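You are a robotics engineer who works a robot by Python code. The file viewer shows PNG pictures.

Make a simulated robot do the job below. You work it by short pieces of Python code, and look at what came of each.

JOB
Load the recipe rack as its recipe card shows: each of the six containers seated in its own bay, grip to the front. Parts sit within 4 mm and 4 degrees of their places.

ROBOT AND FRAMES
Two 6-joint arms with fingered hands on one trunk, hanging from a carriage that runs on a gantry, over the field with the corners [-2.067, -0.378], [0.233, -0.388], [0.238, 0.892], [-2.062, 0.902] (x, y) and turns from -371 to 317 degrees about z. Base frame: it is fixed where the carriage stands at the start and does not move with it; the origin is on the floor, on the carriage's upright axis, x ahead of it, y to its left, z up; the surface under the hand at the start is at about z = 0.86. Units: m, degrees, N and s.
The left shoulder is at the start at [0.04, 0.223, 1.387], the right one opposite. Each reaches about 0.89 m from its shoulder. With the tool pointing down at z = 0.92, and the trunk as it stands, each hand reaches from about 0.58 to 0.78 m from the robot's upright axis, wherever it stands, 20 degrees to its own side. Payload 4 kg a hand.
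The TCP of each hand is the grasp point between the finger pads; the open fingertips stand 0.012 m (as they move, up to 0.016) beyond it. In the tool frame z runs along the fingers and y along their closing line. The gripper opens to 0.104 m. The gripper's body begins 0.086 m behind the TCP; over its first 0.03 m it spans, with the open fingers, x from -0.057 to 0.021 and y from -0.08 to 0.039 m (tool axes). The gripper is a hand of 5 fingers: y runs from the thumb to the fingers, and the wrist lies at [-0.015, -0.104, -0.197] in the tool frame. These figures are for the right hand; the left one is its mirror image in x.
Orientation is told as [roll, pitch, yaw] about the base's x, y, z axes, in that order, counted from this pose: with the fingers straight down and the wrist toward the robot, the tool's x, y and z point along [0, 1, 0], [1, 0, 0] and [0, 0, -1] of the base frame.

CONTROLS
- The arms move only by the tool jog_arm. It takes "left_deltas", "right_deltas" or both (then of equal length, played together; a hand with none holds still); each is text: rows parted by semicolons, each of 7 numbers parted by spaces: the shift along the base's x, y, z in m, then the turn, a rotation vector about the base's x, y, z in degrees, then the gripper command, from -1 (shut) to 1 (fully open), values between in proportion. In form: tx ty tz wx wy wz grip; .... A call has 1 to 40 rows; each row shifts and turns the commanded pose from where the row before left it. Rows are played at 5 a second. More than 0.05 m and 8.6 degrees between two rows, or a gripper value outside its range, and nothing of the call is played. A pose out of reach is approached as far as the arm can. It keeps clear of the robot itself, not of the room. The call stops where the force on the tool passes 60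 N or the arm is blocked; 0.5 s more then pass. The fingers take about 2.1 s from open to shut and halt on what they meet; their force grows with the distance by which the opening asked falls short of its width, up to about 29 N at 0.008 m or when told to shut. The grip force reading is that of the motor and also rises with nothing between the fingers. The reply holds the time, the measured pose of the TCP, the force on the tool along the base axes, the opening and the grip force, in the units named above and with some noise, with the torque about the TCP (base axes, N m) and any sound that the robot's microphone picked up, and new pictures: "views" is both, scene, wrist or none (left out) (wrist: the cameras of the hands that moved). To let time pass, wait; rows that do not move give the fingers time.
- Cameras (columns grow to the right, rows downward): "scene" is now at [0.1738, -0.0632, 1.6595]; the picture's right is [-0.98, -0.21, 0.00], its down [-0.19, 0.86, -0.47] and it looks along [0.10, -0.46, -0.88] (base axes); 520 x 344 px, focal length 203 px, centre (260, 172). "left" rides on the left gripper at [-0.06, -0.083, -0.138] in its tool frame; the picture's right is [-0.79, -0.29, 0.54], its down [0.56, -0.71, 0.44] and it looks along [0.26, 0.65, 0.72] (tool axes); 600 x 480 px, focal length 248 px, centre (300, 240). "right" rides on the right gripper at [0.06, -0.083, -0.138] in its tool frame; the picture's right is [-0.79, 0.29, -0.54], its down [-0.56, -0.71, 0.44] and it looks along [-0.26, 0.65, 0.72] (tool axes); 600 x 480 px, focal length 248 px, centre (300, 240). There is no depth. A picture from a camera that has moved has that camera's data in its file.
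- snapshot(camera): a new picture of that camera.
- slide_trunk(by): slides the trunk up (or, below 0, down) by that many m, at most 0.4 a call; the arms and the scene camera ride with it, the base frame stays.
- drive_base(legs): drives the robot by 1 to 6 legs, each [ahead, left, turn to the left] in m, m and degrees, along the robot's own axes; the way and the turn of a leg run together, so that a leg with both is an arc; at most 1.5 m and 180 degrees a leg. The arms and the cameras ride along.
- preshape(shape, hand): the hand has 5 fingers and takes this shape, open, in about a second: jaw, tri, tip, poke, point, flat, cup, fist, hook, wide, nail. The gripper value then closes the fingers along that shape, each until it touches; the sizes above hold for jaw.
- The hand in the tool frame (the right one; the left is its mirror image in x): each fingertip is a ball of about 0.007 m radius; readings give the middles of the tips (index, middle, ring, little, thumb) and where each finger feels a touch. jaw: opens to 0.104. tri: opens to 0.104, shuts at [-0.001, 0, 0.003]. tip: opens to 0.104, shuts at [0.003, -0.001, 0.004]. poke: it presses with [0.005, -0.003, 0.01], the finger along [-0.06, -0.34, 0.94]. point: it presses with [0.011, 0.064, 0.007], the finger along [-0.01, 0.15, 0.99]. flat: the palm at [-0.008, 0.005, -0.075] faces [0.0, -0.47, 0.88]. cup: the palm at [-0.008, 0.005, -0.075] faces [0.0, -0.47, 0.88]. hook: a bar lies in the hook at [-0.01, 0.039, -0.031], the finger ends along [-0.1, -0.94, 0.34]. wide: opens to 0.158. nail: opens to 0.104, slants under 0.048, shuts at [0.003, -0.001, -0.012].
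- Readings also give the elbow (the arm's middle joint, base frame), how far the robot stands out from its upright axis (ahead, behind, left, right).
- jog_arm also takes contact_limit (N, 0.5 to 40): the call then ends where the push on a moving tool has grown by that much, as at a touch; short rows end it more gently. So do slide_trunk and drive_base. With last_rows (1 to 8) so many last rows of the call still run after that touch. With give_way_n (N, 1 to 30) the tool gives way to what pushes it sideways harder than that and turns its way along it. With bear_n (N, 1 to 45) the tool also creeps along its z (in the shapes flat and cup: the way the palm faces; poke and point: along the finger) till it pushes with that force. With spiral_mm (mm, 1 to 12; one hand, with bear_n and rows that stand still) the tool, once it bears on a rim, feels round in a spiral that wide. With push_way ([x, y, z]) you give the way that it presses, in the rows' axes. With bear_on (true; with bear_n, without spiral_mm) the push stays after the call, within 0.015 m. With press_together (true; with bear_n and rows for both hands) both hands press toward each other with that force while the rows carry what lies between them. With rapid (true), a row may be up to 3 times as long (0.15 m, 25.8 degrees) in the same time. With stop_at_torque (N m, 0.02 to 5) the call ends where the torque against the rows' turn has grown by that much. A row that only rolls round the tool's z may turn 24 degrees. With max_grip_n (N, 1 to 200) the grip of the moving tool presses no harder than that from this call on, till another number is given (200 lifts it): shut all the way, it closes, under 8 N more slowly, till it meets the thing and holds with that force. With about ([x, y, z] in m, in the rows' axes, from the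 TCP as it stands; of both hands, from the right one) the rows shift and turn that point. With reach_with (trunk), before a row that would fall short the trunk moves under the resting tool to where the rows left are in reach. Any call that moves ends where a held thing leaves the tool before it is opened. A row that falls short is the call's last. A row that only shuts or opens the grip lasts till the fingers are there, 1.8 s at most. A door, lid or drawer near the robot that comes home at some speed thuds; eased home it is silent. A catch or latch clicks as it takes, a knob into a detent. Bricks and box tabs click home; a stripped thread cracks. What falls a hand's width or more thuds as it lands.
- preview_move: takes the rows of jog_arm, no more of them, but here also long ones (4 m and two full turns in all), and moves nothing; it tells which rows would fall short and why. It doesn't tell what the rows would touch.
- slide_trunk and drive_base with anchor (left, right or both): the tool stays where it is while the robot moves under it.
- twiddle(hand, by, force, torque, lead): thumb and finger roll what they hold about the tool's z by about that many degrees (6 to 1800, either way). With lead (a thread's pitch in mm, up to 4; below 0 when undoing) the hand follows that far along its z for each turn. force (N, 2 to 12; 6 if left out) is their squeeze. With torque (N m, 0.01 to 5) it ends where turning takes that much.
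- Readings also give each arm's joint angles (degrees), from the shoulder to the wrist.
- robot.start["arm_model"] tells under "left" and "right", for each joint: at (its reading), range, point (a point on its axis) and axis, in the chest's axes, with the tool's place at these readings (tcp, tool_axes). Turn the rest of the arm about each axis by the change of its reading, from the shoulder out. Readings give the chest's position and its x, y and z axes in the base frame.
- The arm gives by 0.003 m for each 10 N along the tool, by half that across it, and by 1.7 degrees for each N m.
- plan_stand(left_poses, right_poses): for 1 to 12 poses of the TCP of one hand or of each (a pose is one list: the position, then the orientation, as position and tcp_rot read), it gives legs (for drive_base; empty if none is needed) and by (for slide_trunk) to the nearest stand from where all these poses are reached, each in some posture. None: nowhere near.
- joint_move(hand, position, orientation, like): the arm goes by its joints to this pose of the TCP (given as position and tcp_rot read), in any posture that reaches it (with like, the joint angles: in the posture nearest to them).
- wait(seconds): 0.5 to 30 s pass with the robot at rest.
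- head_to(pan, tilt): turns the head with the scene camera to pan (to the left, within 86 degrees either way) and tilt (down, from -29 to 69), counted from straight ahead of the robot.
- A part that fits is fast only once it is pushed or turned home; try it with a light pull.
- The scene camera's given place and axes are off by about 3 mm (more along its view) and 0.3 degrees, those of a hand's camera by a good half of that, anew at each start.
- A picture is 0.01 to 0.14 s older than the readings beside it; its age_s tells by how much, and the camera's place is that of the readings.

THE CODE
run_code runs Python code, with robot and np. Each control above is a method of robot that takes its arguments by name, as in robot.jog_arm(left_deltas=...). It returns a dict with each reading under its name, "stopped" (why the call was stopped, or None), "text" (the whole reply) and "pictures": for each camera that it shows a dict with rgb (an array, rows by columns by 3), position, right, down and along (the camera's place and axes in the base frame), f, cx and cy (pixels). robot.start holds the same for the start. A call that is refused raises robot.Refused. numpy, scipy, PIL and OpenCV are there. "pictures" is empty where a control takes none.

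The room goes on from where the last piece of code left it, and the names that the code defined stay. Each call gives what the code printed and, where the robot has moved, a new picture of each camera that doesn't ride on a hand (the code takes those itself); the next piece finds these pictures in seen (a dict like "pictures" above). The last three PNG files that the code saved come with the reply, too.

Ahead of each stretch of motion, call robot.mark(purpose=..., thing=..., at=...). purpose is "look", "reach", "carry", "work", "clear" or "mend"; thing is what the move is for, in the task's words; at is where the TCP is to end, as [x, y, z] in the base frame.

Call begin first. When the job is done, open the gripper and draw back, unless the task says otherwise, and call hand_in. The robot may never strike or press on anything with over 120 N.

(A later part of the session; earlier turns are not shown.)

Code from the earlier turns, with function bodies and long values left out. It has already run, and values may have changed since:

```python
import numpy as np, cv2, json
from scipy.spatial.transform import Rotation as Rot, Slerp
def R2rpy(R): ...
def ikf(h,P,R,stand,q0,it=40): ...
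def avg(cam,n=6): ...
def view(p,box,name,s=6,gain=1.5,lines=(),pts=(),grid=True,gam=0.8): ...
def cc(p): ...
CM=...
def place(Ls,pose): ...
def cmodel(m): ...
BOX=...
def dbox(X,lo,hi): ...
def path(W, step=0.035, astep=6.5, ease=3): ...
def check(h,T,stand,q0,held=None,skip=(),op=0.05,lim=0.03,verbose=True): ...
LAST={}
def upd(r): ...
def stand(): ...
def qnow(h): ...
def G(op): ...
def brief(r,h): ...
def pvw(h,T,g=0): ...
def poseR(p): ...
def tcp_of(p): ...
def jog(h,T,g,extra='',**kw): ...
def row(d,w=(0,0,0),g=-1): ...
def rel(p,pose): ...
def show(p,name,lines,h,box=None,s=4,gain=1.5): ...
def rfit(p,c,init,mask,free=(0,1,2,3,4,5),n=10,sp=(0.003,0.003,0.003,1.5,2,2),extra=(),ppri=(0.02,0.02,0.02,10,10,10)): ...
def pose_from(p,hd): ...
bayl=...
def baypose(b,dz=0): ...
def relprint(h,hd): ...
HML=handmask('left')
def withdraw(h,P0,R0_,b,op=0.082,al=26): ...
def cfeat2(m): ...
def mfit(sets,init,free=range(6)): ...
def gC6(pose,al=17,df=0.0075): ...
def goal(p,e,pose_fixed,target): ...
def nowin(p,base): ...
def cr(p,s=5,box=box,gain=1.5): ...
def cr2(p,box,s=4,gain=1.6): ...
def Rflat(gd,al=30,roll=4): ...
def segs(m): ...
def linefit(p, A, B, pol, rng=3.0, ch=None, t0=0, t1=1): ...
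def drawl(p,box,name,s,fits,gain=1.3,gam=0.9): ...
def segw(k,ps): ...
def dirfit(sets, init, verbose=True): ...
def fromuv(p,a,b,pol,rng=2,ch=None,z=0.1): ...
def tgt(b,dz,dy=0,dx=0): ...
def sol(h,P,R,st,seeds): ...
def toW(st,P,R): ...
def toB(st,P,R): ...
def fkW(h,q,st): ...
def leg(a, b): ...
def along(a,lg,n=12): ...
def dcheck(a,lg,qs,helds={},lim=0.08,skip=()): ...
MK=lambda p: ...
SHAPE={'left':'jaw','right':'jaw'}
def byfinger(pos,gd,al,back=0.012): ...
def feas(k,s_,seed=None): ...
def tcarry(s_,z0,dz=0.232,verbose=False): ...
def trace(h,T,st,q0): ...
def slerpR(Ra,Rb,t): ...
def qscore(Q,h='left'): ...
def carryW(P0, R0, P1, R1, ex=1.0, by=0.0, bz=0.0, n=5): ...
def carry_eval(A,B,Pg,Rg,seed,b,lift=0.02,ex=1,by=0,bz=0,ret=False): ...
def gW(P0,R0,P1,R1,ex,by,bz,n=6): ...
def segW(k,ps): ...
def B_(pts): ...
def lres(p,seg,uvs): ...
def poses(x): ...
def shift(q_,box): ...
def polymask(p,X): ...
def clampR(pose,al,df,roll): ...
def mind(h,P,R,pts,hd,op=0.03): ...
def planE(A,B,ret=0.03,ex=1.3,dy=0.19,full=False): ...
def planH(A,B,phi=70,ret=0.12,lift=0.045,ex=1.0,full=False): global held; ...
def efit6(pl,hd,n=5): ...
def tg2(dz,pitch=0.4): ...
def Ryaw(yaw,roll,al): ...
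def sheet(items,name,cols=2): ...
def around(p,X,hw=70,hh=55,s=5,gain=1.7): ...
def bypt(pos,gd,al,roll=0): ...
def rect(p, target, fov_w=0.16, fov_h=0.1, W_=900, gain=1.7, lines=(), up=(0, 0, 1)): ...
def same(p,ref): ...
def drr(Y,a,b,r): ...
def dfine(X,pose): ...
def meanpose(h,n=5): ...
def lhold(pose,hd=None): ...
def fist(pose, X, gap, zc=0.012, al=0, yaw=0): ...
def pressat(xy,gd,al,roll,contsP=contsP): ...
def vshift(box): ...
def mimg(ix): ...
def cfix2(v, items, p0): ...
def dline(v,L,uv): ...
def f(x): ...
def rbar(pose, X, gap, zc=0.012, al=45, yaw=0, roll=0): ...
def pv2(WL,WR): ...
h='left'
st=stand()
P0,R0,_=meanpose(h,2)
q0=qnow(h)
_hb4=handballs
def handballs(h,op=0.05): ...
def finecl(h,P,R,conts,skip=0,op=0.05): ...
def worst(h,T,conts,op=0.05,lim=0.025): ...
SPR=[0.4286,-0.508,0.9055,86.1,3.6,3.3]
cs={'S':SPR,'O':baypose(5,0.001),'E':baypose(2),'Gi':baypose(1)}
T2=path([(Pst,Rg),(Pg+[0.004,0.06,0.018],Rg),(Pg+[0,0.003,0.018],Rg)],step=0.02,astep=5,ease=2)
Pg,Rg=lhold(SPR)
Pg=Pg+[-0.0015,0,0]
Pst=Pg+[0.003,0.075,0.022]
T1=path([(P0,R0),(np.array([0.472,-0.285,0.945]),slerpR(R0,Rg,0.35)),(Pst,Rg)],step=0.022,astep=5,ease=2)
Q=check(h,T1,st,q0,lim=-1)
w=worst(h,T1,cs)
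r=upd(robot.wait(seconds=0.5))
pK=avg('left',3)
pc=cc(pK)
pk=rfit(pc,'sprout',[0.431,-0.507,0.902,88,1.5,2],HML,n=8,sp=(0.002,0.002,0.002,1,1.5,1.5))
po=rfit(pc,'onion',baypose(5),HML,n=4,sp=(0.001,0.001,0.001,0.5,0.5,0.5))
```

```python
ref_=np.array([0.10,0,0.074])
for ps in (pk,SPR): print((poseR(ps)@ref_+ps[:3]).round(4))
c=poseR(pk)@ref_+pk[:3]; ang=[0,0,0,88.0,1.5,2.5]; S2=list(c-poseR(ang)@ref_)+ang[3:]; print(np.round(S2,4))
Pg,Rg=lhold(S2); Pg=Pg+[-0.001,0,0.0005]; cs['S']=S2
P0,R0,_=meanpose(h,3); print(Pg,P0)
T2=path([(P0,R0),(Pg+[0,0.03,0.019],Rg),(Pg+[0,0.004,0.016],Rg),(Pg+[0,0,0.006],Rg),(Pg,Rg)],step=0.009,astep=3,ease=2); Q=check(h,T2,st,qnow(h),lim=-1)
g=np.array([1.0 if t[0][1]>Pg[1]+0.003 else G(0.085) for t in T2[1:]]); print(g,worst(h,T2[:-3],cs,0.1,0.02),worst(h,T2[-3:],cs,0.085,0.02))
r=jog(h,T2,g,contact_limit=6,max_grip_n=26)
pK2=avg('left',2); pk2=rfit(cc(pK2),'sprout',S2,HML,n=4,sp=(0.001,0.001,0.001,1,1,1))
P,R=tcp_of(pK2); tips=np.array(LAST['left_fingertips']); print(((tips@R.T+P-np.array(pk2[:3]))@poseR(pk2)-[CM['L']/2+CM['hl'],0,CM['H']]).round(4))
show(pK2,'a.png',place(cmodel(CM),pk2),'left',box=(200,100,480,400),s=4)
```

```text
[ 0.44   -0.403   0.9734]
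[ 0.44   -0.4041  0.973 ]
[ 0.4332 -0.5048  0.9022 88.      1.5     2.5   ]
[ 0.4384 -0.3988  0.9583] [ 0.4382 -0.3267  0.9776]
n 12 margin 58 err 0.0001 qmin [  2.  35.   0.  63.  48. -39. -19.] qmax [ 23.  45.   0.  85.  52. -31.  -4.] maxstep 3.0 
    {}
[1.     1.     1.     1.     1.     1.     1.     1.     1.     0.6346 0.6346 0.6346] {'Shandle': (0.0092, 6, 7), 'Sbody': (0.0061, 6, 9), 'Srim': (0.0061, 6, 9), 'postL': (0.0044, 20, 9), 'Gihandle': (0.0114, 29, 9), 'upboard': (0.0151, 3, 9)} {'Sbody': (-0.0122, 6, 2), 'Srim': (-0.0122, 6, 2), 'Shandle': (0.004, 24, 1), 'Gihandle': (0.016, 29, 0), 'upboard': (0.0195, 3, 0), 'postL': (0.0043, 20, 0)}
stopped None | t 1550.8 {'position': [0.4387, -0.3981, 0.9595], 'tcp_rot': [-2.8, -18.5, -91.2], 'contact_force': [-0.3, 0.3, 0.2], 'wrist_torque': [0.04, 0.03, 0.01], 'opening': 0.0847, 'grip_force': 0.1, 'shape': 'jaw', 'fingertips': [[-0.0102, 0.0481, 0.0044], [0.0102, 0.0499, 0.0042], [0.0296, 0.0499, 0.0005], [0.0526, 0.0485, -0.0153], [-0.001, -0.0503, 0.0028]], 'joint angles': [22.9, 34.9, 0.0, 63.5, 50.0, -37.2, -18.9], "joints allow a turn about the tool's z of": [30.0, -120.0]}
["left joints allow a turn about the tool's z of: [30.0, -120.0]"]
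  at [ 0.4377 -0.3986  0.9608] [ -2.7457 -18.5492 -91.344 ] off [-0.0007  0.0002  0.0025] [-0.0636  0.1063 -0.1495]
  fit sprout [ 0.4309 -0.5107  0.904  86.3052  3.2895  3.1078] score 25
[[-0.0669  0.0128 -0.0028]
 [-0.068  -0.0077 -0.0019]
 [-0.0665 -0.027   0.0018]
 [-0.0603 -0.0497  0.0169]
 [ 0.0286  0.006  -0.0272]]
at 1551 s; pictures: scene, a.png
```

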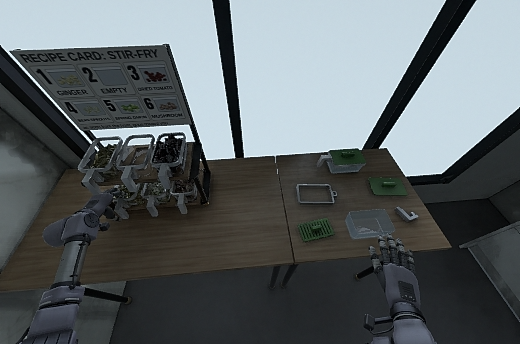

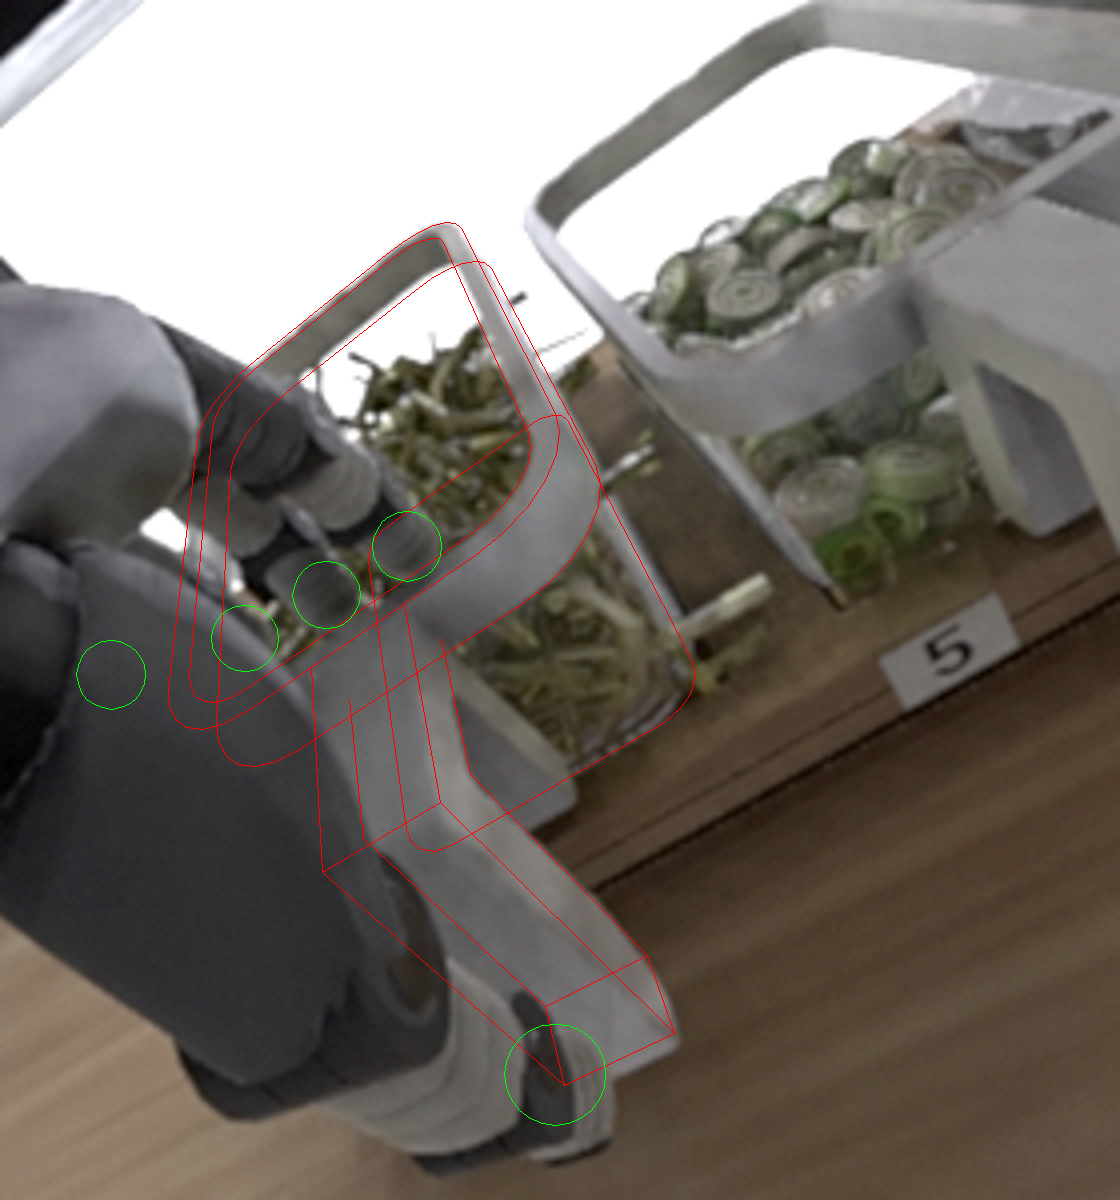

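```python
r=upd(robot.jog_arm(left_deltas='; '.join([row([0.001,-0.001,-0.002],g=G(0.072)),row([0,0,0],g=-1)]),max_grip_n=26)); brief(r,'left')
pK3=avg('left',3); pk3=rfit(cc(pK3),'sprout',S2,HML,n=6,sp=(0.001,0.002,0.001,1,1,1)); held=rel(pK3,pk3); relprint('left',held)
P,R=tcp_of(pK3); tips=np.array(LAST['left_fingertips']); print(((tips@R.T+P-np.array(pk3[:3]))@poseR(pk3)-[CM['L']/2+CM['hl'],0,CM['H']]).round(4))
show(pK3,'a.png',place(cmodel(CM),pk3),'left',box=(200,100,480,400),s=4)
```

```text
stopped None | t 1553.4 {'position': [0.439, -0.3989, 0.9578], 'tcp_rot': [-2.7, -18.2, -91.2], 'contact_force': [-1.6, -1.0, -0.1], 'wrist_torque': [0.13, -0.02, -0.04], 'opening': 0.0488, 'grip_force': 25.9, 'shape': 'jaw', 'fingertips': [[-0.0094, 0.0369, 0.0033], [0.009, 0.0377, 0.004], [0.0289, 0.038, 0.0004], [0.0494, 0.0299, -0.0116], [0.0008, -0.0321, 0.0029]], 'touch': [[-0.0086, 0.0335, 0.0035], [0.0112, 0.0335, 0.0026], [0.0292, 0.0336, -0.0006], None, [0.001, -0.0282, 0.0044]], 'joint angles': [23.3, 34.9, 0.0, 62.9, 50.2, -37.4, -19.5], "joints allow a turn about the tool's z of": [30.0, -110.0]}
["left joints allow a turn about the tool's z of: [30.0, -110.0]"]
  fit sprout [ 0.4332 -0.5054  0.9015 88.8401  1.7632  3.4602] score 25
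  in hand: s -0.0234 side -0.0001 d 0.0145 | yaw 1.0 pitch 0.6 roll 0.9
[[-0.0595  0.01   -0.0073]
 [-0.0608 -0.0084 -0.0075]
 [-0.0604 -0.0282 -0.0037]
 [-0.0496 -0.0488  0.0058]
 [ 0.0066 -0.0016 -0.0263]]
at 1555 s; pictures: scene, a.png
```

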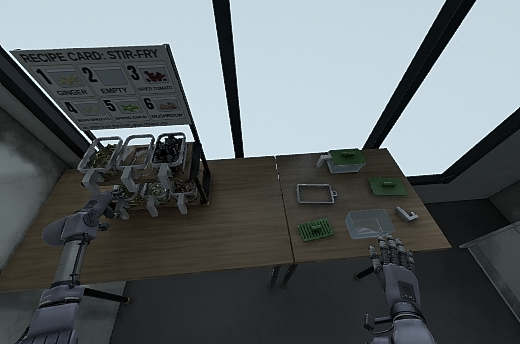

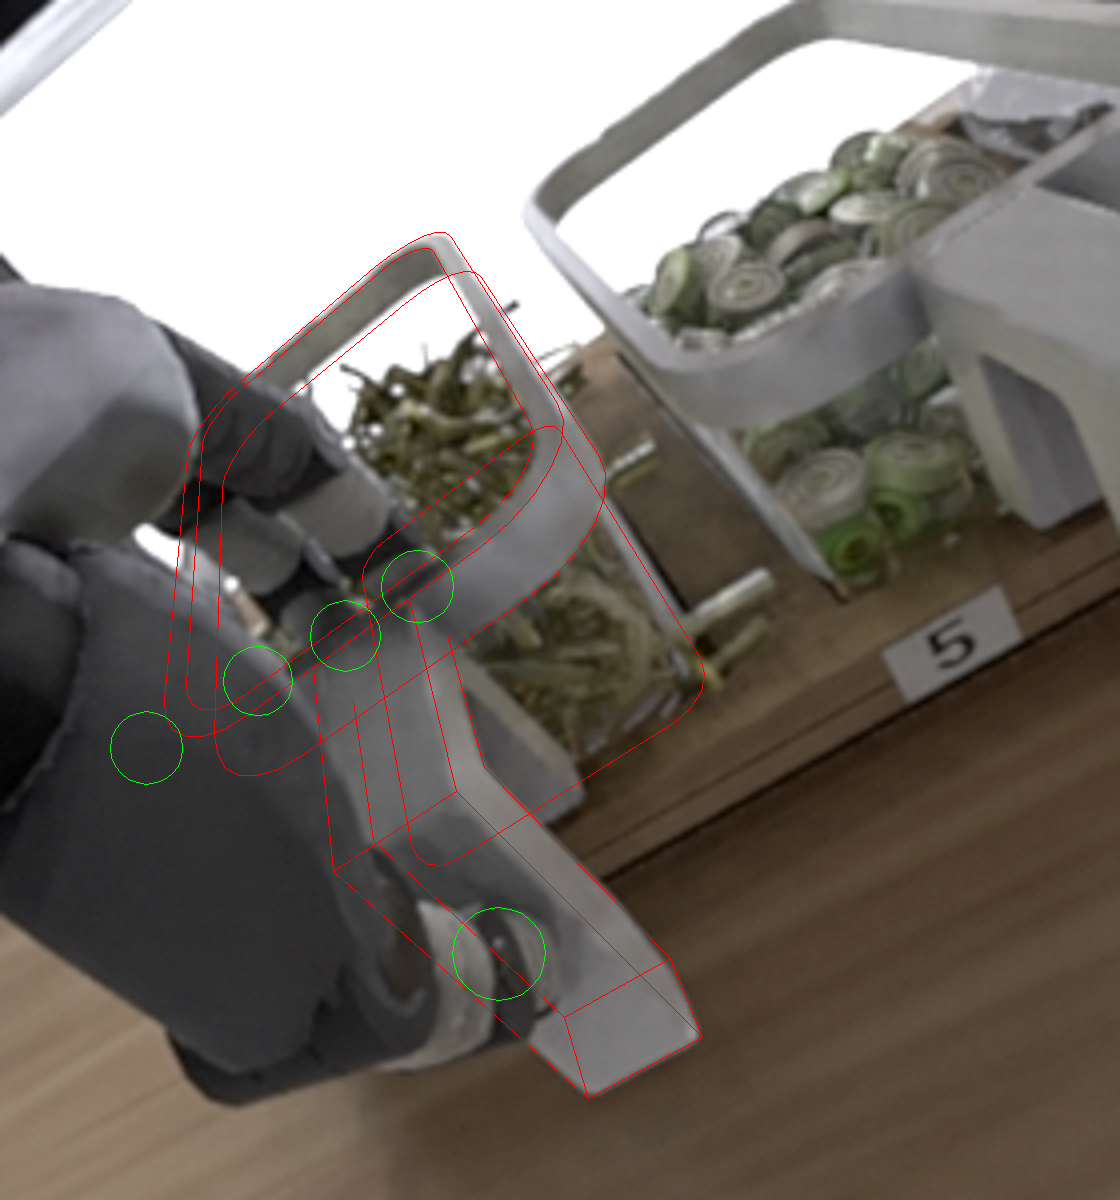

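```python
h='left'; st=stand(); P0,R0,_=meanpose(h,3); q0=qnow(h)
cur=np.r_[P0+R0@held[0],Rot.from_matrix(R0@held[1]).as_euler('ZYX',degrees=True)]; print(cur.round(4))
def hp(pose): return lhold(list(pose),held)
W=[(P0,R0),hp([cur[0]-0.001,cur[1],0.9185,89,2.6,0.8]),hp([cur[0]-0.001,cur[1]+0.03,0.920,89,2.6,0.3]),hp([cur[0]-0.001,-0.41,0.924,88,2.3,0]),hp([0.428,-0.345,0.921,85,1.8,0]),hp([0.422,-0.315,0.905,82,1.5,0]),hp([0.42,-0.308,0.882,81,1.5,0])]
T=path(W,step=0.016,astep=3,ease=2); Q=check(h,T,st,q0,lim=-1); print(qscore(Q),Q[::3].round())
cs2={k:v for k,v in cs.items() if k!='S'}
print(worst(h,T,cs2,0.057,0.02))
def contclear(T,hd,names=('table','lowboard','postL','postR','upboard'),conts=cs2):
    w={}
    C_=np.array([[x,y,z] for x in np.linspace(-0.073,0.073,9) for y in (-0.044,0,0.044) for z in (0,)]+[[x,y,z] for x in np.linspace(-0.081,0.081,9) for y in (-0.052,0.052) for z in (0.06,0.074)]+[[0.139,0,0.009]])
    for i,(P,R) in enumerate(T):
        X=(C_@hd[1].T+hd[0])@R.T+P
        for n in names: w.setdefault(n,[]).append(dbox(X,*BOX[n]).min())
        for n,ps in conts.items(): w.setdefault(n,[]).append(min(d.min() for d in dfine(X,ps).values()))
    return w
w=contclear(T,held); print({k:np.round(v,3).tolist() for k,v in w.items() if min(v)<0.015}); pvw(h,T,-1)
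```

```text
[ 0.4333 -0.5053  0.9014 88.8385  1.6775  3.4495]
n 17 margin 36 err 0.0001 qmin [-30.  35.   0.  62.  31. -38. -20.] qmax [ 24.  61.   0.  99.  50. -11.  28.] maxstep 7.0 
    {}
-4.2454765417663864 [[ 24.  35.   0.  62.  50. -37. -20.]
 [ 17.  36.   0.  73.  43. -37. -11.]
 [  5.  41.   0.  84.  41. -35.  -1.]
 [ -7.  48.   0.  93.  40. -29.   9.]
 [-21.  57.   0.  98.  35. -20.  22.]
 [-30.  59.   0.  98.  35. -11.  22.]]
{'postL': (0.0035, 20, 0), 'Gihandle': (0.0116, 29, 2), 'upboard': (0.0139, 21, 2)}
{'lowboard': [-0.014, -0.009, 0.003, 0.005, 0.006, 0.008, 0.011, 0.012, 0.013, 0.013, 0.014, 0.013, 0.013, 0.011, 0.018, 0.026, 0.029, 0.029], 'postL': [0.013, 0.014, 0.017, 0.018, 0.019, 0.019, 0.019, 0.019, 0.02, 0.022, 0.023, 0.026, 0.03, 0.035, 0.043, 0.05, 0.052, 0.053], 'O': [0.017, 0.016, 0.016, 0.015, 0.016, 0.016, 0.017, 0.018, 0.018, 0.017, 0.016, 0.014, 0.017, 0.025, 0.035, 0.031, 0.03, 0.029]}
  PV: every row is in reach
at 1562 s; pictures: scene
```

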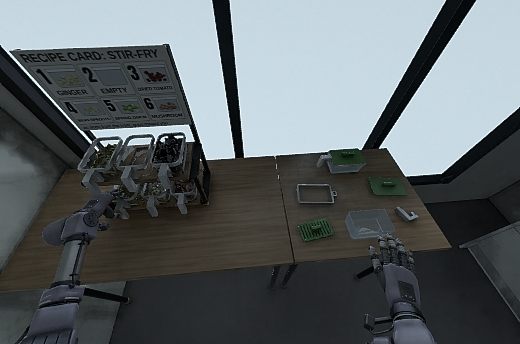

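```python
robot.mark(purpose='mend',thing='bean sprouts container, out of bay 4 to push the protruding sprouts back in',at=[0.44,-0.21,0.95])
T=path([(P0,R0),hp([cur[0]-0.001,cur[1],0.919,89,2.8,0.8])],step=0.006,astep=2,ease=1)
r=jog(h,T,-1,contact_limit=9)
pM=avg('left',3); pm_=rfit(cc(pM),'sprout',pose_from(pM,held),HML,n=6,sp=(0.001,0.002,0.001,1,1,1)); h2=rel(pM,pm_); relprint('left',h2)
show(pM,'a.png',place(cmodel(CM),pm_)+bayl((4,5))[::2],'left',box=(260,120,460,380),s=5)
view(cc(pM),(300,140,420,300),'b.png',8,1.8)
```

```text
stopped None | t 1564.0 {'position': [0.437, -0.3979, 0.9749], 'tcp_rot': [0.3, -19.2, -91.9], 'contact_force': [-0.1, 0.5, -1.8], 'wrist_torque': [0.27, 0.0, -0.03], 'opening': 0.0482, 'grip_force': 26.0, 'shape': 'jaw', 'fingertips': [[-0.0092, 0.0358, 0.004], [0.009, 0.0377, 0.004], [0.0289, 0.038, 0.0004], [0.0494, 0.0299, -0.0116], [0.0008, -0.0321, 0.0029]], 'touch': [[-0.0092, 0.0315, 0.0038], [0.0112, 0.0314, 0.0034], [0.0294, 0.0331, 0.0002], None, [0.001, -0.0282, 0.004]], 'joint angles': [21.0, 34.9, 0.0, 68.3, 43.7, -37.5, -14.1], "joints allow a turn about the tool's z of": [40.0, -120.0]}
["left joints allow a turn about the tool's z of: [40.0, -120.0]"]
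  at [ 0.4358 -0.398   0.9758] [  0.3895 -19.2448 -92.0114] off [ 0.0007 -0.      0.0022] [-0.0108 -0.2748  0.0771]
  fit sprout [ 0.4327 -0.5052  0.9217 88.5882  3.2438  0.3113] score 26
  in hand: s -0.0238 side -0.0001 d 0.0143 | yaw 0.5 pitch 1.0 roll 0.6
at 1567 s; pictures: scene, a.png, b.png
```

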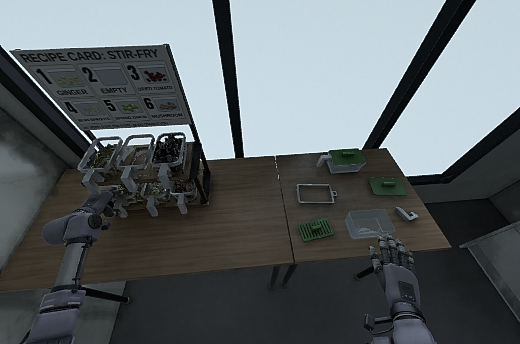

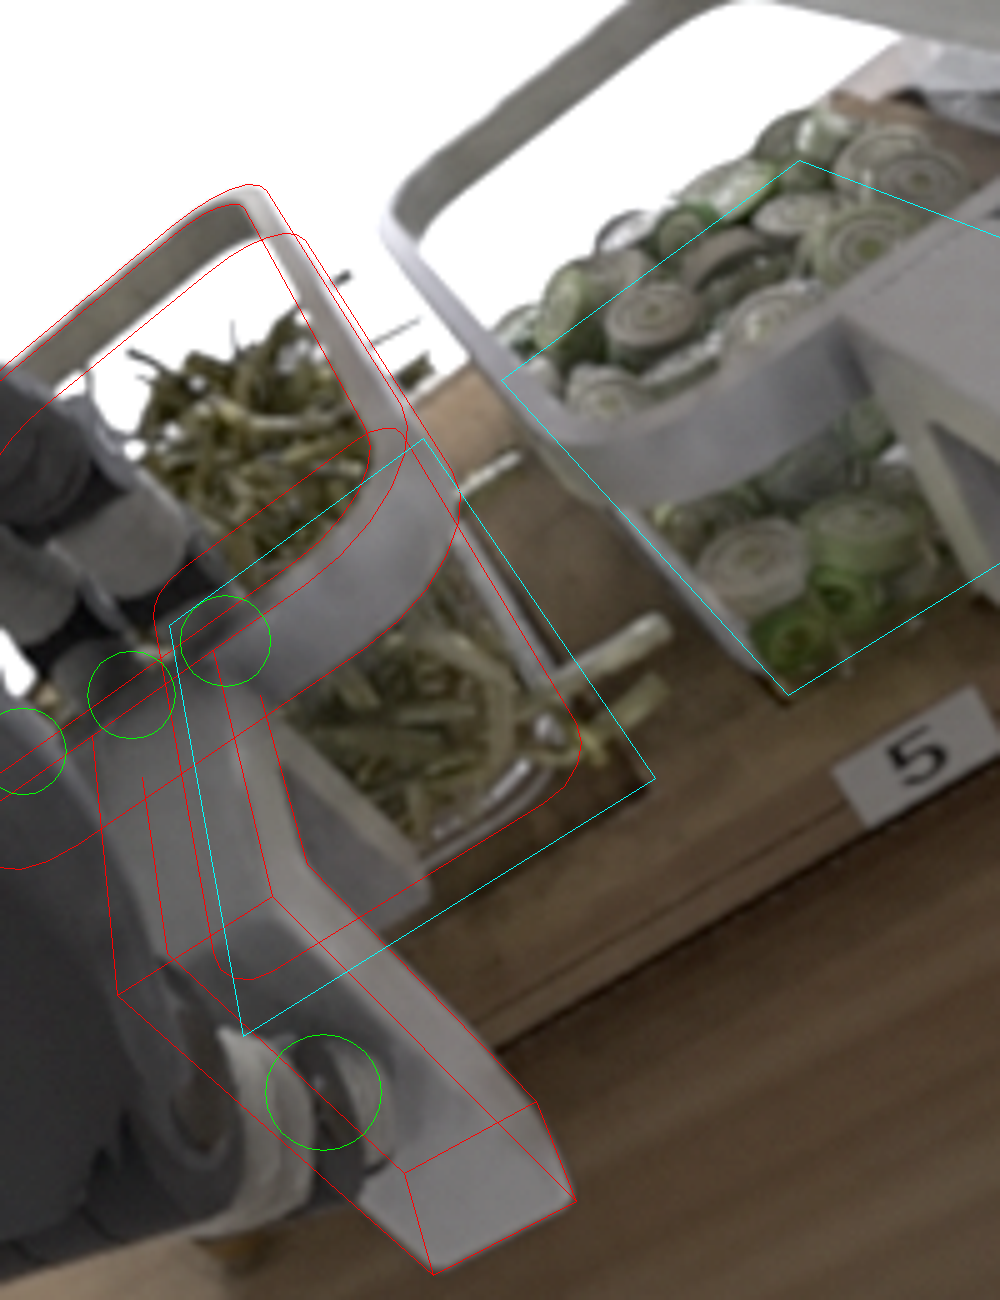

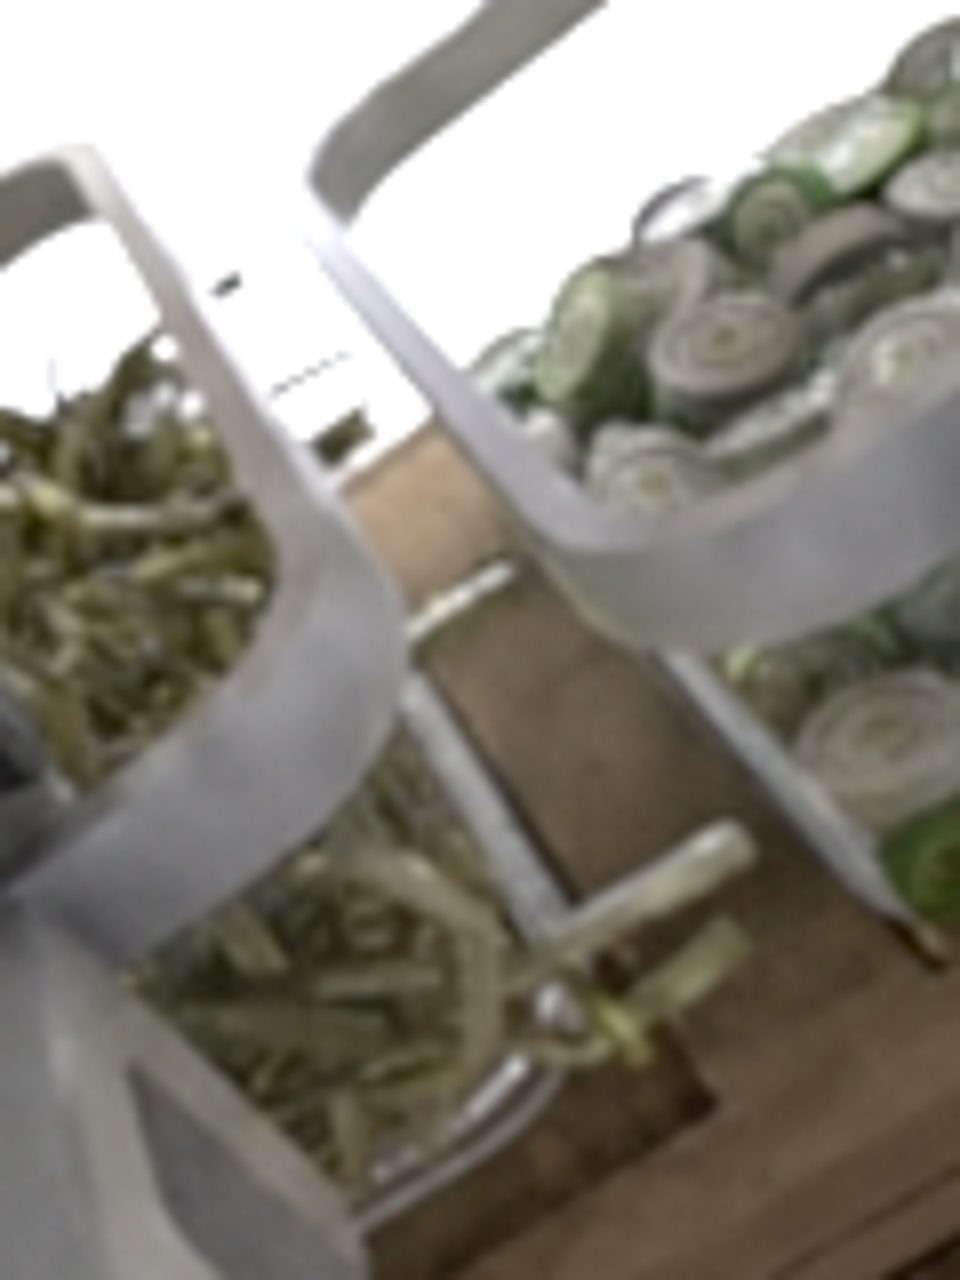

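```python
held=rel(pM,pm_); P0,R0,_=meanpose(h,2); q0=qnow(h)
cur=np.r_[P0+R0@held[0],Rot.from_matrix(R0@held[1]).as_euler('ZYX',degrees=True)]; print(cur.round(4))
W=[(P0,R0),hp([cur[0],cur[1]+0.035,cur[2]+0.001,88.5,2.8,0.2]),hp([cur[0],-0.41,0.927,87,2.2,0]),hp([0.428,-0.345,0.925,83,1.5,0]),hp([0.421,-0.315,0.91,80,1.0,0]),hp([0.418,-0.308,0.888,79,0.8,0])]
T=path(W,step=0.018,astep=3,ease=3); Q=check(h,T,st,q0,lim=-1); print(Q[-1].round(),worst(h,T,cs2,0.057,0.02))
w=contclear(T,held); print({k:round(min(v),3) for k,v in w.items()})
r=jog(h,T,-1)
pN=avg('left',4); pn=rfit(cc(pN),'sprout',pose_from(pN,held),HML,n=3,sp=(0.001,0.001,0.001,0.5,0.5,0.5)); relprint('left',rel(pN,pn))
view(cc(pN),(200,60,440,340),'a.png',5,1.7,bayl((4,))[:1])
pS=avg('scene',6); view(pS,(85,160,185,260),'b.png',11,1.8)
```

```text
[ 0.4328 -0.5052  0.9216 88.6007  3.2196  0.3143]
n 15 margin 36 err 0.0001 qmin [-30.  35.   0.  68.  37. -38. -14.] qmax [ 21.  64.   0.  99.  48. -11.  24.] maxstep 6.0 
    {}
[-28.  60.   0.  98.  48. -12.   9.] {'Gihandle': (0.01, 29, 0), 'upboard': (0.0118, 21, 0), 'postL': (0.0093, 20, 0)}
{'table': np.float64(0.027), 'lowboard': np.float64(0.006), 'postL': np.float64(0.017), 'postR': np.float64(0.23), 'upboard': np.float64(0.076), 'O': np.float64(0.017), 'E': np.float64(0.086), 'Gi': np.float64(0.085)}
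stopped None | t 1575.5 {'position': [0.4387, -0.2049, 0.946], 'tcp_rot': [0.7, -17.2, -101.4], 'contact_force': [1.0, 0.3, -1.8], 'wrist_torque': [0.25, -0.03, 0.04], 'opening': 0.0472, 'grip_force': 26.4, 'shape': 'jaw', 'fingertips': [[-0.0092, 0.0358, 0.004], [0.0107, 0.0361, 0.004], [0.0284, 0.0369, 0.0005], [0.0485, 0.0275, -0.012], [0.0, -0.0322, 0.0025]], 'touch': [[-0.0088, 0.032, 0.0026], [0.0096, 0.0309, 0.0043], [0.0288, 0.0316, -0.0013], None, [0.0015, -0.0278, 0.0054]], 'joint angles': [-28.6, 60.1, 0.0, 98.1, 47.4, -11.6, 9.7], "joints allow a turn about the tool's z of": [0.0, 0.0]}
["left joints allow a turn about the tool's z of: [0.0, 0.0]"]
  at [ 0.4394 -0.206   0.946 ] [   0.7137  -17.1579 -101.6031] off [ 0.0013 -0.0011 -0.0005] [-0.3993  0.0383  0.0973]
  fit sprout [ 0.4189 -0.3117  0.889  80.1006  2.2958 -0.3776] score 34
  in hand: s -0.0243 side -0.0001 d 0.0135 | yaw 1.5 pitch 2.2 roll 0.4
at 1583 s; pictures: scene, a.png, b.png
```

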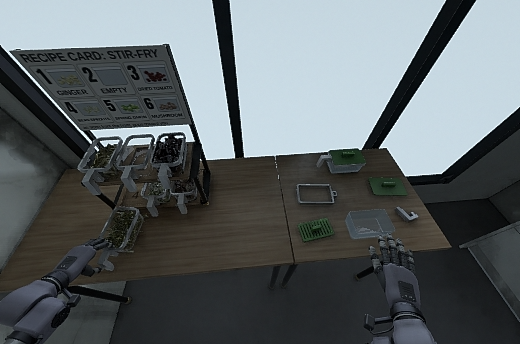

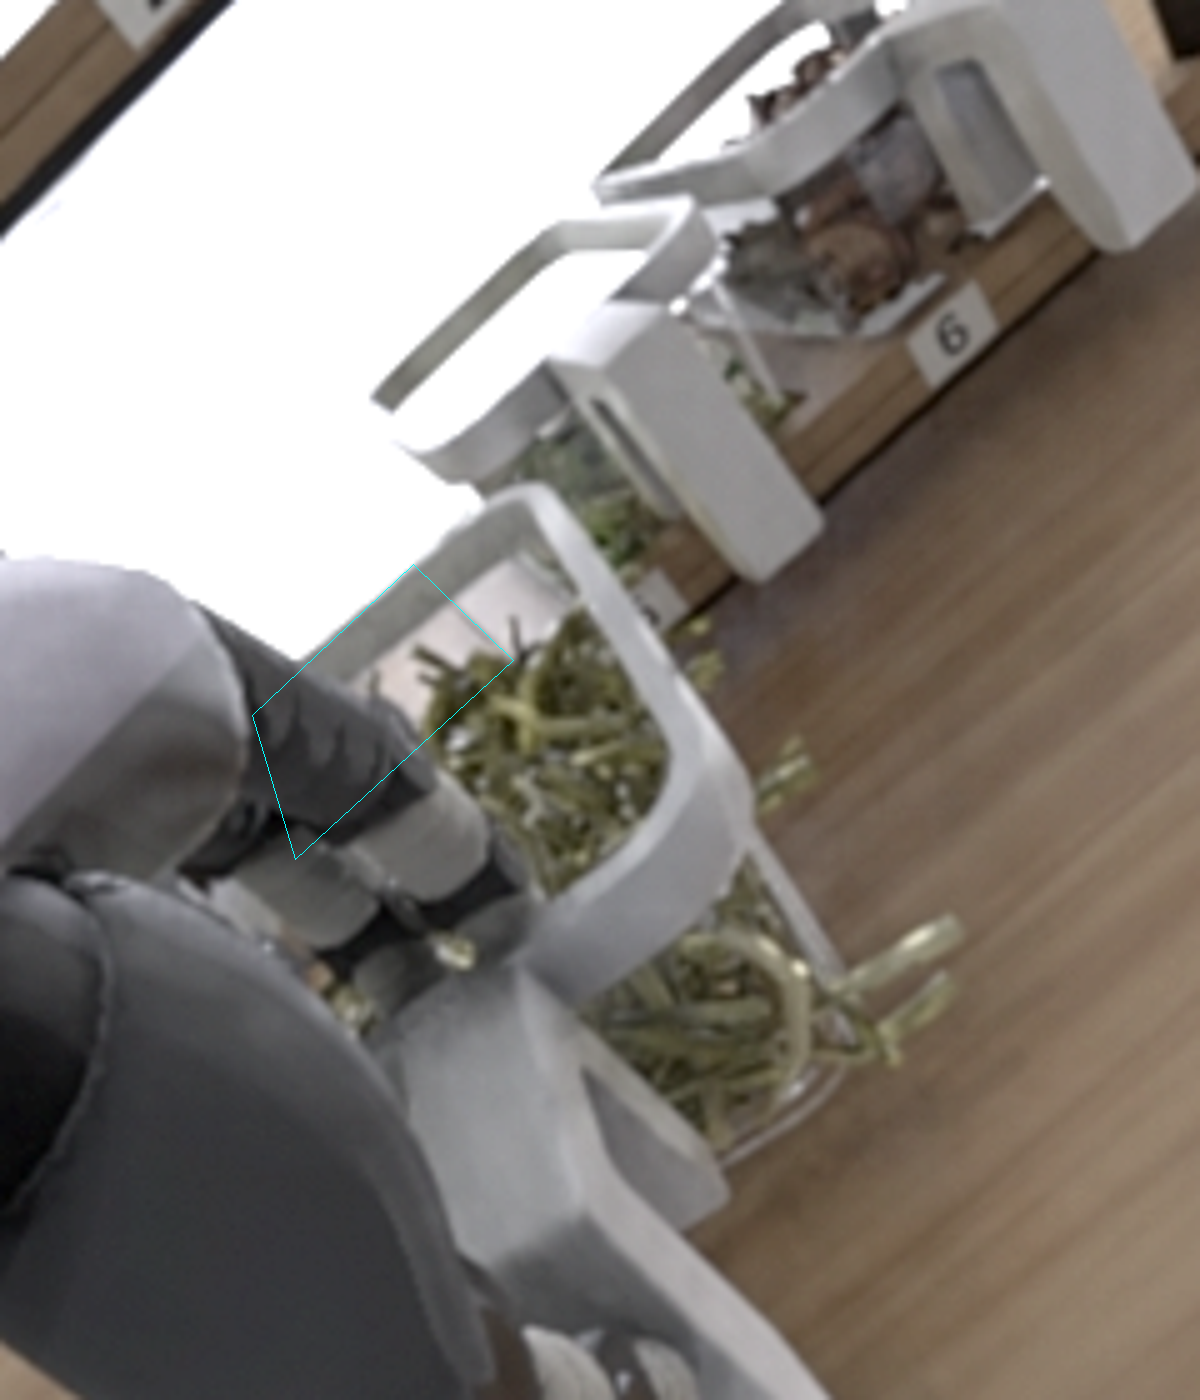

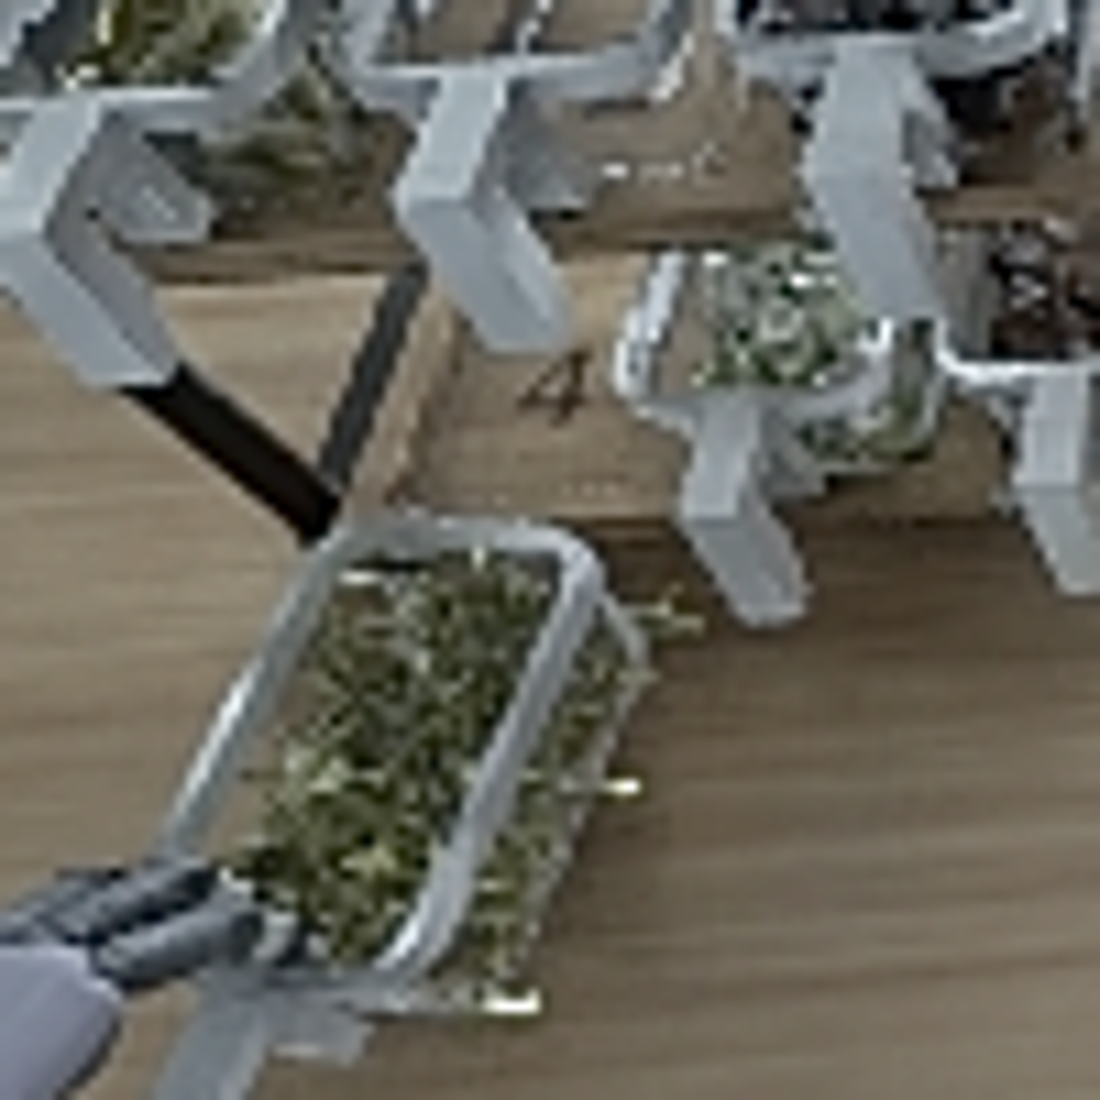

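```python
held=rel(pM,pm_); st=stand(); P0,R0,_=meanpose('left',2); Pr,Rr,_=meanpose('right',2)
SP=[-0.10,-0.39,0.96,40,0,0]
W=[(P0,R0),hp([0.385,-0.28,0.91,74,0.5,0]),hp([0.30,-0.258,0.935,68,0,0]),hp([0.17,-0.255,0.95,60,0,0]),hp([0.02,-0.29,0.96,50,0,0]),hp(SP)]
TL=path(W,step=0.032,astep=6,ease=3); Q=check('left',TL,st,qnow('left'),lim=-1); print(Q[::2].round())
csA={'O':baypose(5),'M':baypose(6),'E':baypose(2),'Gi':baypose(1),'T':baypose(3)}
w=contclear(TL,held,conts=csA); print({k:round(min(v),3) for k,v in w.items()},worst('left',TL,csA,0.057,0.05))
SHAPE['right']='jaw'
LK=rbar(SP,-0.08,0.075,zc=-0.025)
n=len(TL)-1; TR=path([(Pr,Rr),((Pr+LK[0])/2+[-0.02,0,0.02],slerpR(Rr,LK[1],0.5)),LK],step=0.03,astep=7,ease=3); print(n,len(TR)-1)
Q=check('right',TR,st,qnow('right'),lim=-1); print(Q[::2].round(),worst('right',TR,{},0.05,0.05),LK[0])
SHAPE['right']='flat'
```

```text
n 21 margin 13 err 0.0093 qmin [-44. -10.   0.  97. -19. -80. -41.] qmax [ 20.  71.   0. 131.  48.   2.  78.] maxstep 37.0 
    {}
[[-28.  59.   0.  98.  48. -13.   8.]
 [-35.  65.   0. 101.  38.  -7.  22.]
 [-42.  69.   0. 100. -10.   2.  70.]
 [-44.  71.   0. 108. -19.  -4.  78.]
 [-35.  59.   0. 125.  30. -25.  19.]
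 [-23.  40.   0. 130.  37. -46.  -2.]
 [-13.  21.   0. 131.  36. -64. -15.]
 [ -4.   6.   0. 127.  31. -75. -26.]
 [  5.  -4.   0. 119.  27. -80. -34.]
 [ 13.  -9.   0. 108.  25. -80. -39.]
 [ 19. -10.   0.  99.  25. -78. -41.]]
{'table': np.float64(0.026), 'lowboard': np.float64(0.026), 'postL': np.float64(0.056), 'postR': np.float64(0.063), 'upboard': np.float64(0.075), 'O': np.float64(0.011), 'M': np.float64(0.027), 'E': np.float64(0.087), 'Gi': np.float64(0.109), 'T': np.float64(0.076)} {}
21 15
n 15 margin 11 err 0.0000 qmin [-33.   6.   0.  73. -23. -48. -82.] qmax [ 18.  14.   0. 133.  84. -33.  39.] maxstep 11.0 
    {}
[[-33.  14.   0. 133. -23. -43.  39.]
 [-31.  14.   0. 132. -18. -40.  33.]
 [-24.  12.   0. 128.  -2. -35.  16.]
 [-17.  11.   0. 122.  19. -33.  -5.]
 [ -9.  11.   0. 114.  40. -35. -26.]
 [ -0.   9.   0. 103.  58. -38. -47.]
 [  9.   8.   0.  88.  75. -43. -67.]
 [ 16.   6.   0.  76.  83. -47. -79.]] {'parts': (-0.0049, 24, 15), 'table': (0.0401, 24, 15)} [-0.2396 -0.3325  0.9329]
at 1589 s; pictures: none, as the robot has not moved
```

```python
q0=np.array(qnow('left')); best=[]
for z1 in (0.93,0.97):
 for x1 in (0.41,0.38):
  for yaw1 in (60,70,80):
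   for z2 in (0.97,1.0):
    for yaw2 in (50,62,75):
     for y2 in (-0.262,):
        W=[(P0,R0),hp([x1,-0.295,z1,yaw1,0.5,0]),hp([0.30,y2,z2,yaw2,0,0]),hp([0.16,-0.258,z2,min(yaw2,60),0,0]),hp([0.02,-0.295,0.975,47,0,0]),hp([-0.09,-0.39,0.965,40,0,0])]
        T=path(W,step=0.04,astep=7,ease=2); Q,mg,er,_=trace('left',T,st,q0)
        if er<1e-3:
            w=contclear(T,held,names=('postR',),conts={k:csA[k] for k in 'OM'}); best.append((round(-Q[1:,5].max(),1),round(np.abs(np.diff(Q,axis=0)).max()),round(Q[:,1].max()),round(Q[:,3].max()),round(min(min(v) for v in w.values()),3),z1,x1,yaw1,z2,yaw2))
for b in sorted(best,reverse=True)[:14]: print(b)
```

```text
at 1589 s; pictures: none, as the robot has not moved
```

```python
print(q0)
for pose in ([0.418,-0.31,0.92,80],[0.418,-0.31,0.96,80],[0.418,-0.31,1.0,80],[0.40,-0.30,0.96,85],[0.38,-0.29,0.96,85],[0.34,-0.275,0.96,85],[0.30,-0.265,0.96,85],[0.30,-0.265,0.96,70],[0.30,-0.265,0.96,55],[0.36,-0.28,0.96,55],[0.38,-0.29,0.96,65],[0.22,-0.26,0.96,70]):
    out=[]
    for cz in (1.40,1.48):
        q,e,_,_=ikf('left',*hp(pose+[0,0]),[st[0],st[1],st[2],cz],[-28,55,0,105,40,-25,10]); out.append((q.round().astype(int).tolist(),round(float(e),4)))
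    print(pose,out)
Q,mg,er,_=trace('left',T,st,q0); print(Q.round(),er)
```

```text
[-28.6  60.1   0.   98.1  47.4 -11.6   9.7]
[0.418, -0.31, 0.92, 80] [([-35, 68, 0, 100, 24, -8, 41], 0.0001), ([-21, 51, 0, 93, 57, -18, -8], 0.0)]
[0.418, -0.31, 0.96, 80] [([-38, 77, 0, 93, -20, 1, 93], 0.0163), ([-27, 58, 0, 98, 47, -15, 9], 0.0)]
[0.418, -0.31, 1.0, 80] [([-37, 82, 0, 87, -46, 7, 124], 0.0538), ([-35, 68, 0, 100, 24, -8, 41], 0.0001)]
[0.4, -0.3, 0.96, 85] [([-43, 78, 0, 100, -28, -11, 105], 0.0189), ([-29, 53, 0, 102, 21, -18, 32], 0.0)]
[0.38, -0.29, 0.96, 85] [([-43, 74, 0, 106, -19, -15, 91], 0.0223), ([-30, 51, 0, 105, 15, -20, 37], 0.0)]
[0.34, -0.275, 0.96, 85] [([-49, 80, 0, 113, -31, -23, 107], 0.0193), ([-31, 46, 0, 110, 9, -25, 37], 0.0)]
[0.3, -0.265, 0.96, 85] [([-44, 67, 0, 123, -13, -31, 77], 0.0001), ([-30, 37, 0, 116, 7, -32, 30], 0.0001)]
[0.3, -0.265, 0.96, 70] [([-44, 76, 0, 109, -22, -7, 86], 0.0195), ([-33, 53, 0, 112, 36, -19, 10], 0.0)]
[0.3, -0.265, 0.96, 55] [([-44, 81, 0, 98, -8, 15, 70], 0.0147), ([-27, 66, 0, 104, 98, -22, -46], 0.0001)]
[0.36, -0.28, 0.96, 55] [([-39, 80, 0, 86, -13, 28, 73], 0.0026), ([-20, 67, 0, 89, 117, -31, -66], 0.0)]
[0.38, -0.29, 0.96, 65] [([-38, 76, 0, 87, -24, 19, 87], 0.0272), ([-26, 68, 0, 96, 103, -18, -45], 0.0)]
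[0.22, -0.26, 0.96, 70] [([-33, 53, 0, 129, 20, -35, 28], 0.0), ([-27, 35, 0, 119, 28, -35, 2], 0.0)]
[[-28.  59.   0.  98.  48. -13.   8.]
 [-30.  62.   0.  99.  40. -11.  18.]
 [-36.  67.   0. 100.  14.  -7.  50.]
 [-40.  75.   0.  98. -24.  -4.  95.]] 0.016291697749353545
at 1589 s; pictures: none, as the robot has not moved
```

```python
dzT=0.08; s2=[st[0],st[1],st[2],st[3]+dzT]; up=np.array([0,0,dzT])
SP=[-0.085,-0.385,0.965,40,0,0]
W=[(P0+up,R0),hp([0.385,-0.292,0.962,83,0.5,0]),hp([0.30,-0.266,0.962,83,0,0]),hp([0.17,-0.26,0.963,69,0,0]),hp([0.03,-0.295,0.965,52,0,0]),hp(SP)]
TL=path(W,step=0.032,astep=6,ease=3); Q=check('left',TL,s2,qnow('left'),lim=-1); print(Q[::2].round())
w=contclear(TL,held,conts=csA); print({k:round(min(v),3) for k,v in w.items()},worst('left',TL,csA,0.057,0.05))
SHAPE['right']='jaw'
LK=rbar(SP,-0.08,0.07,zc=-0.02)
TR=path([(Pr+up,Rr),((Pr+up+LK[0])/2+[-0.02,0,0.0],slerpR(Rr,LK[1],0.5)),LK],step=0.025,astep=5,ease=3); print(len(TL)-1,len(TR)-1)
Q=check('right',TR,s2,qnow('right'),lim=-1); print(Q[::3].round(),worst('right',TR,{},0.003,0.05),LK[0])
for a in (rbar(SP,-0.07,0),rbar(SP,-0.03,0),rbar(SP,0.068,0.03,yaw=10),rbar(SP,0.068,0,yaw=10),rbar(SP,0.068,0,yaw=25)): print(ikf('right',*a,s2,Q[-1])[0].round())
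SHAPE['right']='flat'
```

```text
n 19 margin 16 err 0.0001 qmin [-32.  -7.   0.  89.  11. -69. -47.] qmax [ 17.  59.   0. 122.  48. -13.  35.] maxstep 12.0 
    {}
[[-28.  59.   0.  98.  48. -13.   8.]
 [-29.  55.   0. 101.  28. -15.  25.]
 [-32.  49.   0. 108.  13. -21.  35.]
 [-29.  37.   0. 116.  11. -32.  26.]
 [-25.  27.   0. 121.  20. -40.   4.]
 [-19.  17.   0. 122.  28. -50. -15.]
 [-10.   8.   0. 119.  31. -60. -29.]
 [ -1.  -0.   0. 111.  31. -67. -38.]
 [  9.  -5.   0. 100.  30. -69. -44.]
 [ 16.  -6.   0.  91.  30. -68. -47.]]
{'table': np.float64(0.101), 'lowboard': np.float64(0.064), 'postL': np.float64(0.056), 'postR': np.float64(0.056), 'upboard': np.float64(0.041), 'O': np.float64(0.01), 'M': np.float64(0.024), 'E': np.float64(0.058), 'Gi': np.float64(0.054), 'T': np.float64(0.061)} {}
19 19
n 19 margin 11 err 0.0001 qmin [ -33.    5.    0.   50.  -23.  -48. -104.] qmax [ 24.  14.   0. 133.  98. -27.  39.] maxstep 10.0 
    {}
[[ -33.   14.    0.  133.  -23.  -43.   39.]
 [ -30.   12.    0.  129.  -16.  -36.   30.]
 [ -22.    9.    0.  120.    6.  -28.    4.]
 [ -13.    8.    0.  111.   35.  -27.  -25.]
 [  -3.    8.    0.   98.   62.  -31.  -54.]
 [   9.    7.    0.   78.   84.  -39.  -81.]
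 [  22.    5.    0.   54.   97.  -47. -101.]] {'parts': (0.0289, 26, 19)} [-0.2214 -0.3313  0.9429]
[  31.   -1.    0.   46.   91.  -44. -101.]
[ 23.  -5.   0.  58.  83. -42. -94.]
[ 10.  -9.   0.  76.  74. -53. -89.]
[ 15. -11.   0.  69.  74. -51. -91.]
[ 27.  -7.   0.  52.  80. -65. -99.]
at 1589 s; pictures: none, as the robot has not moved
```

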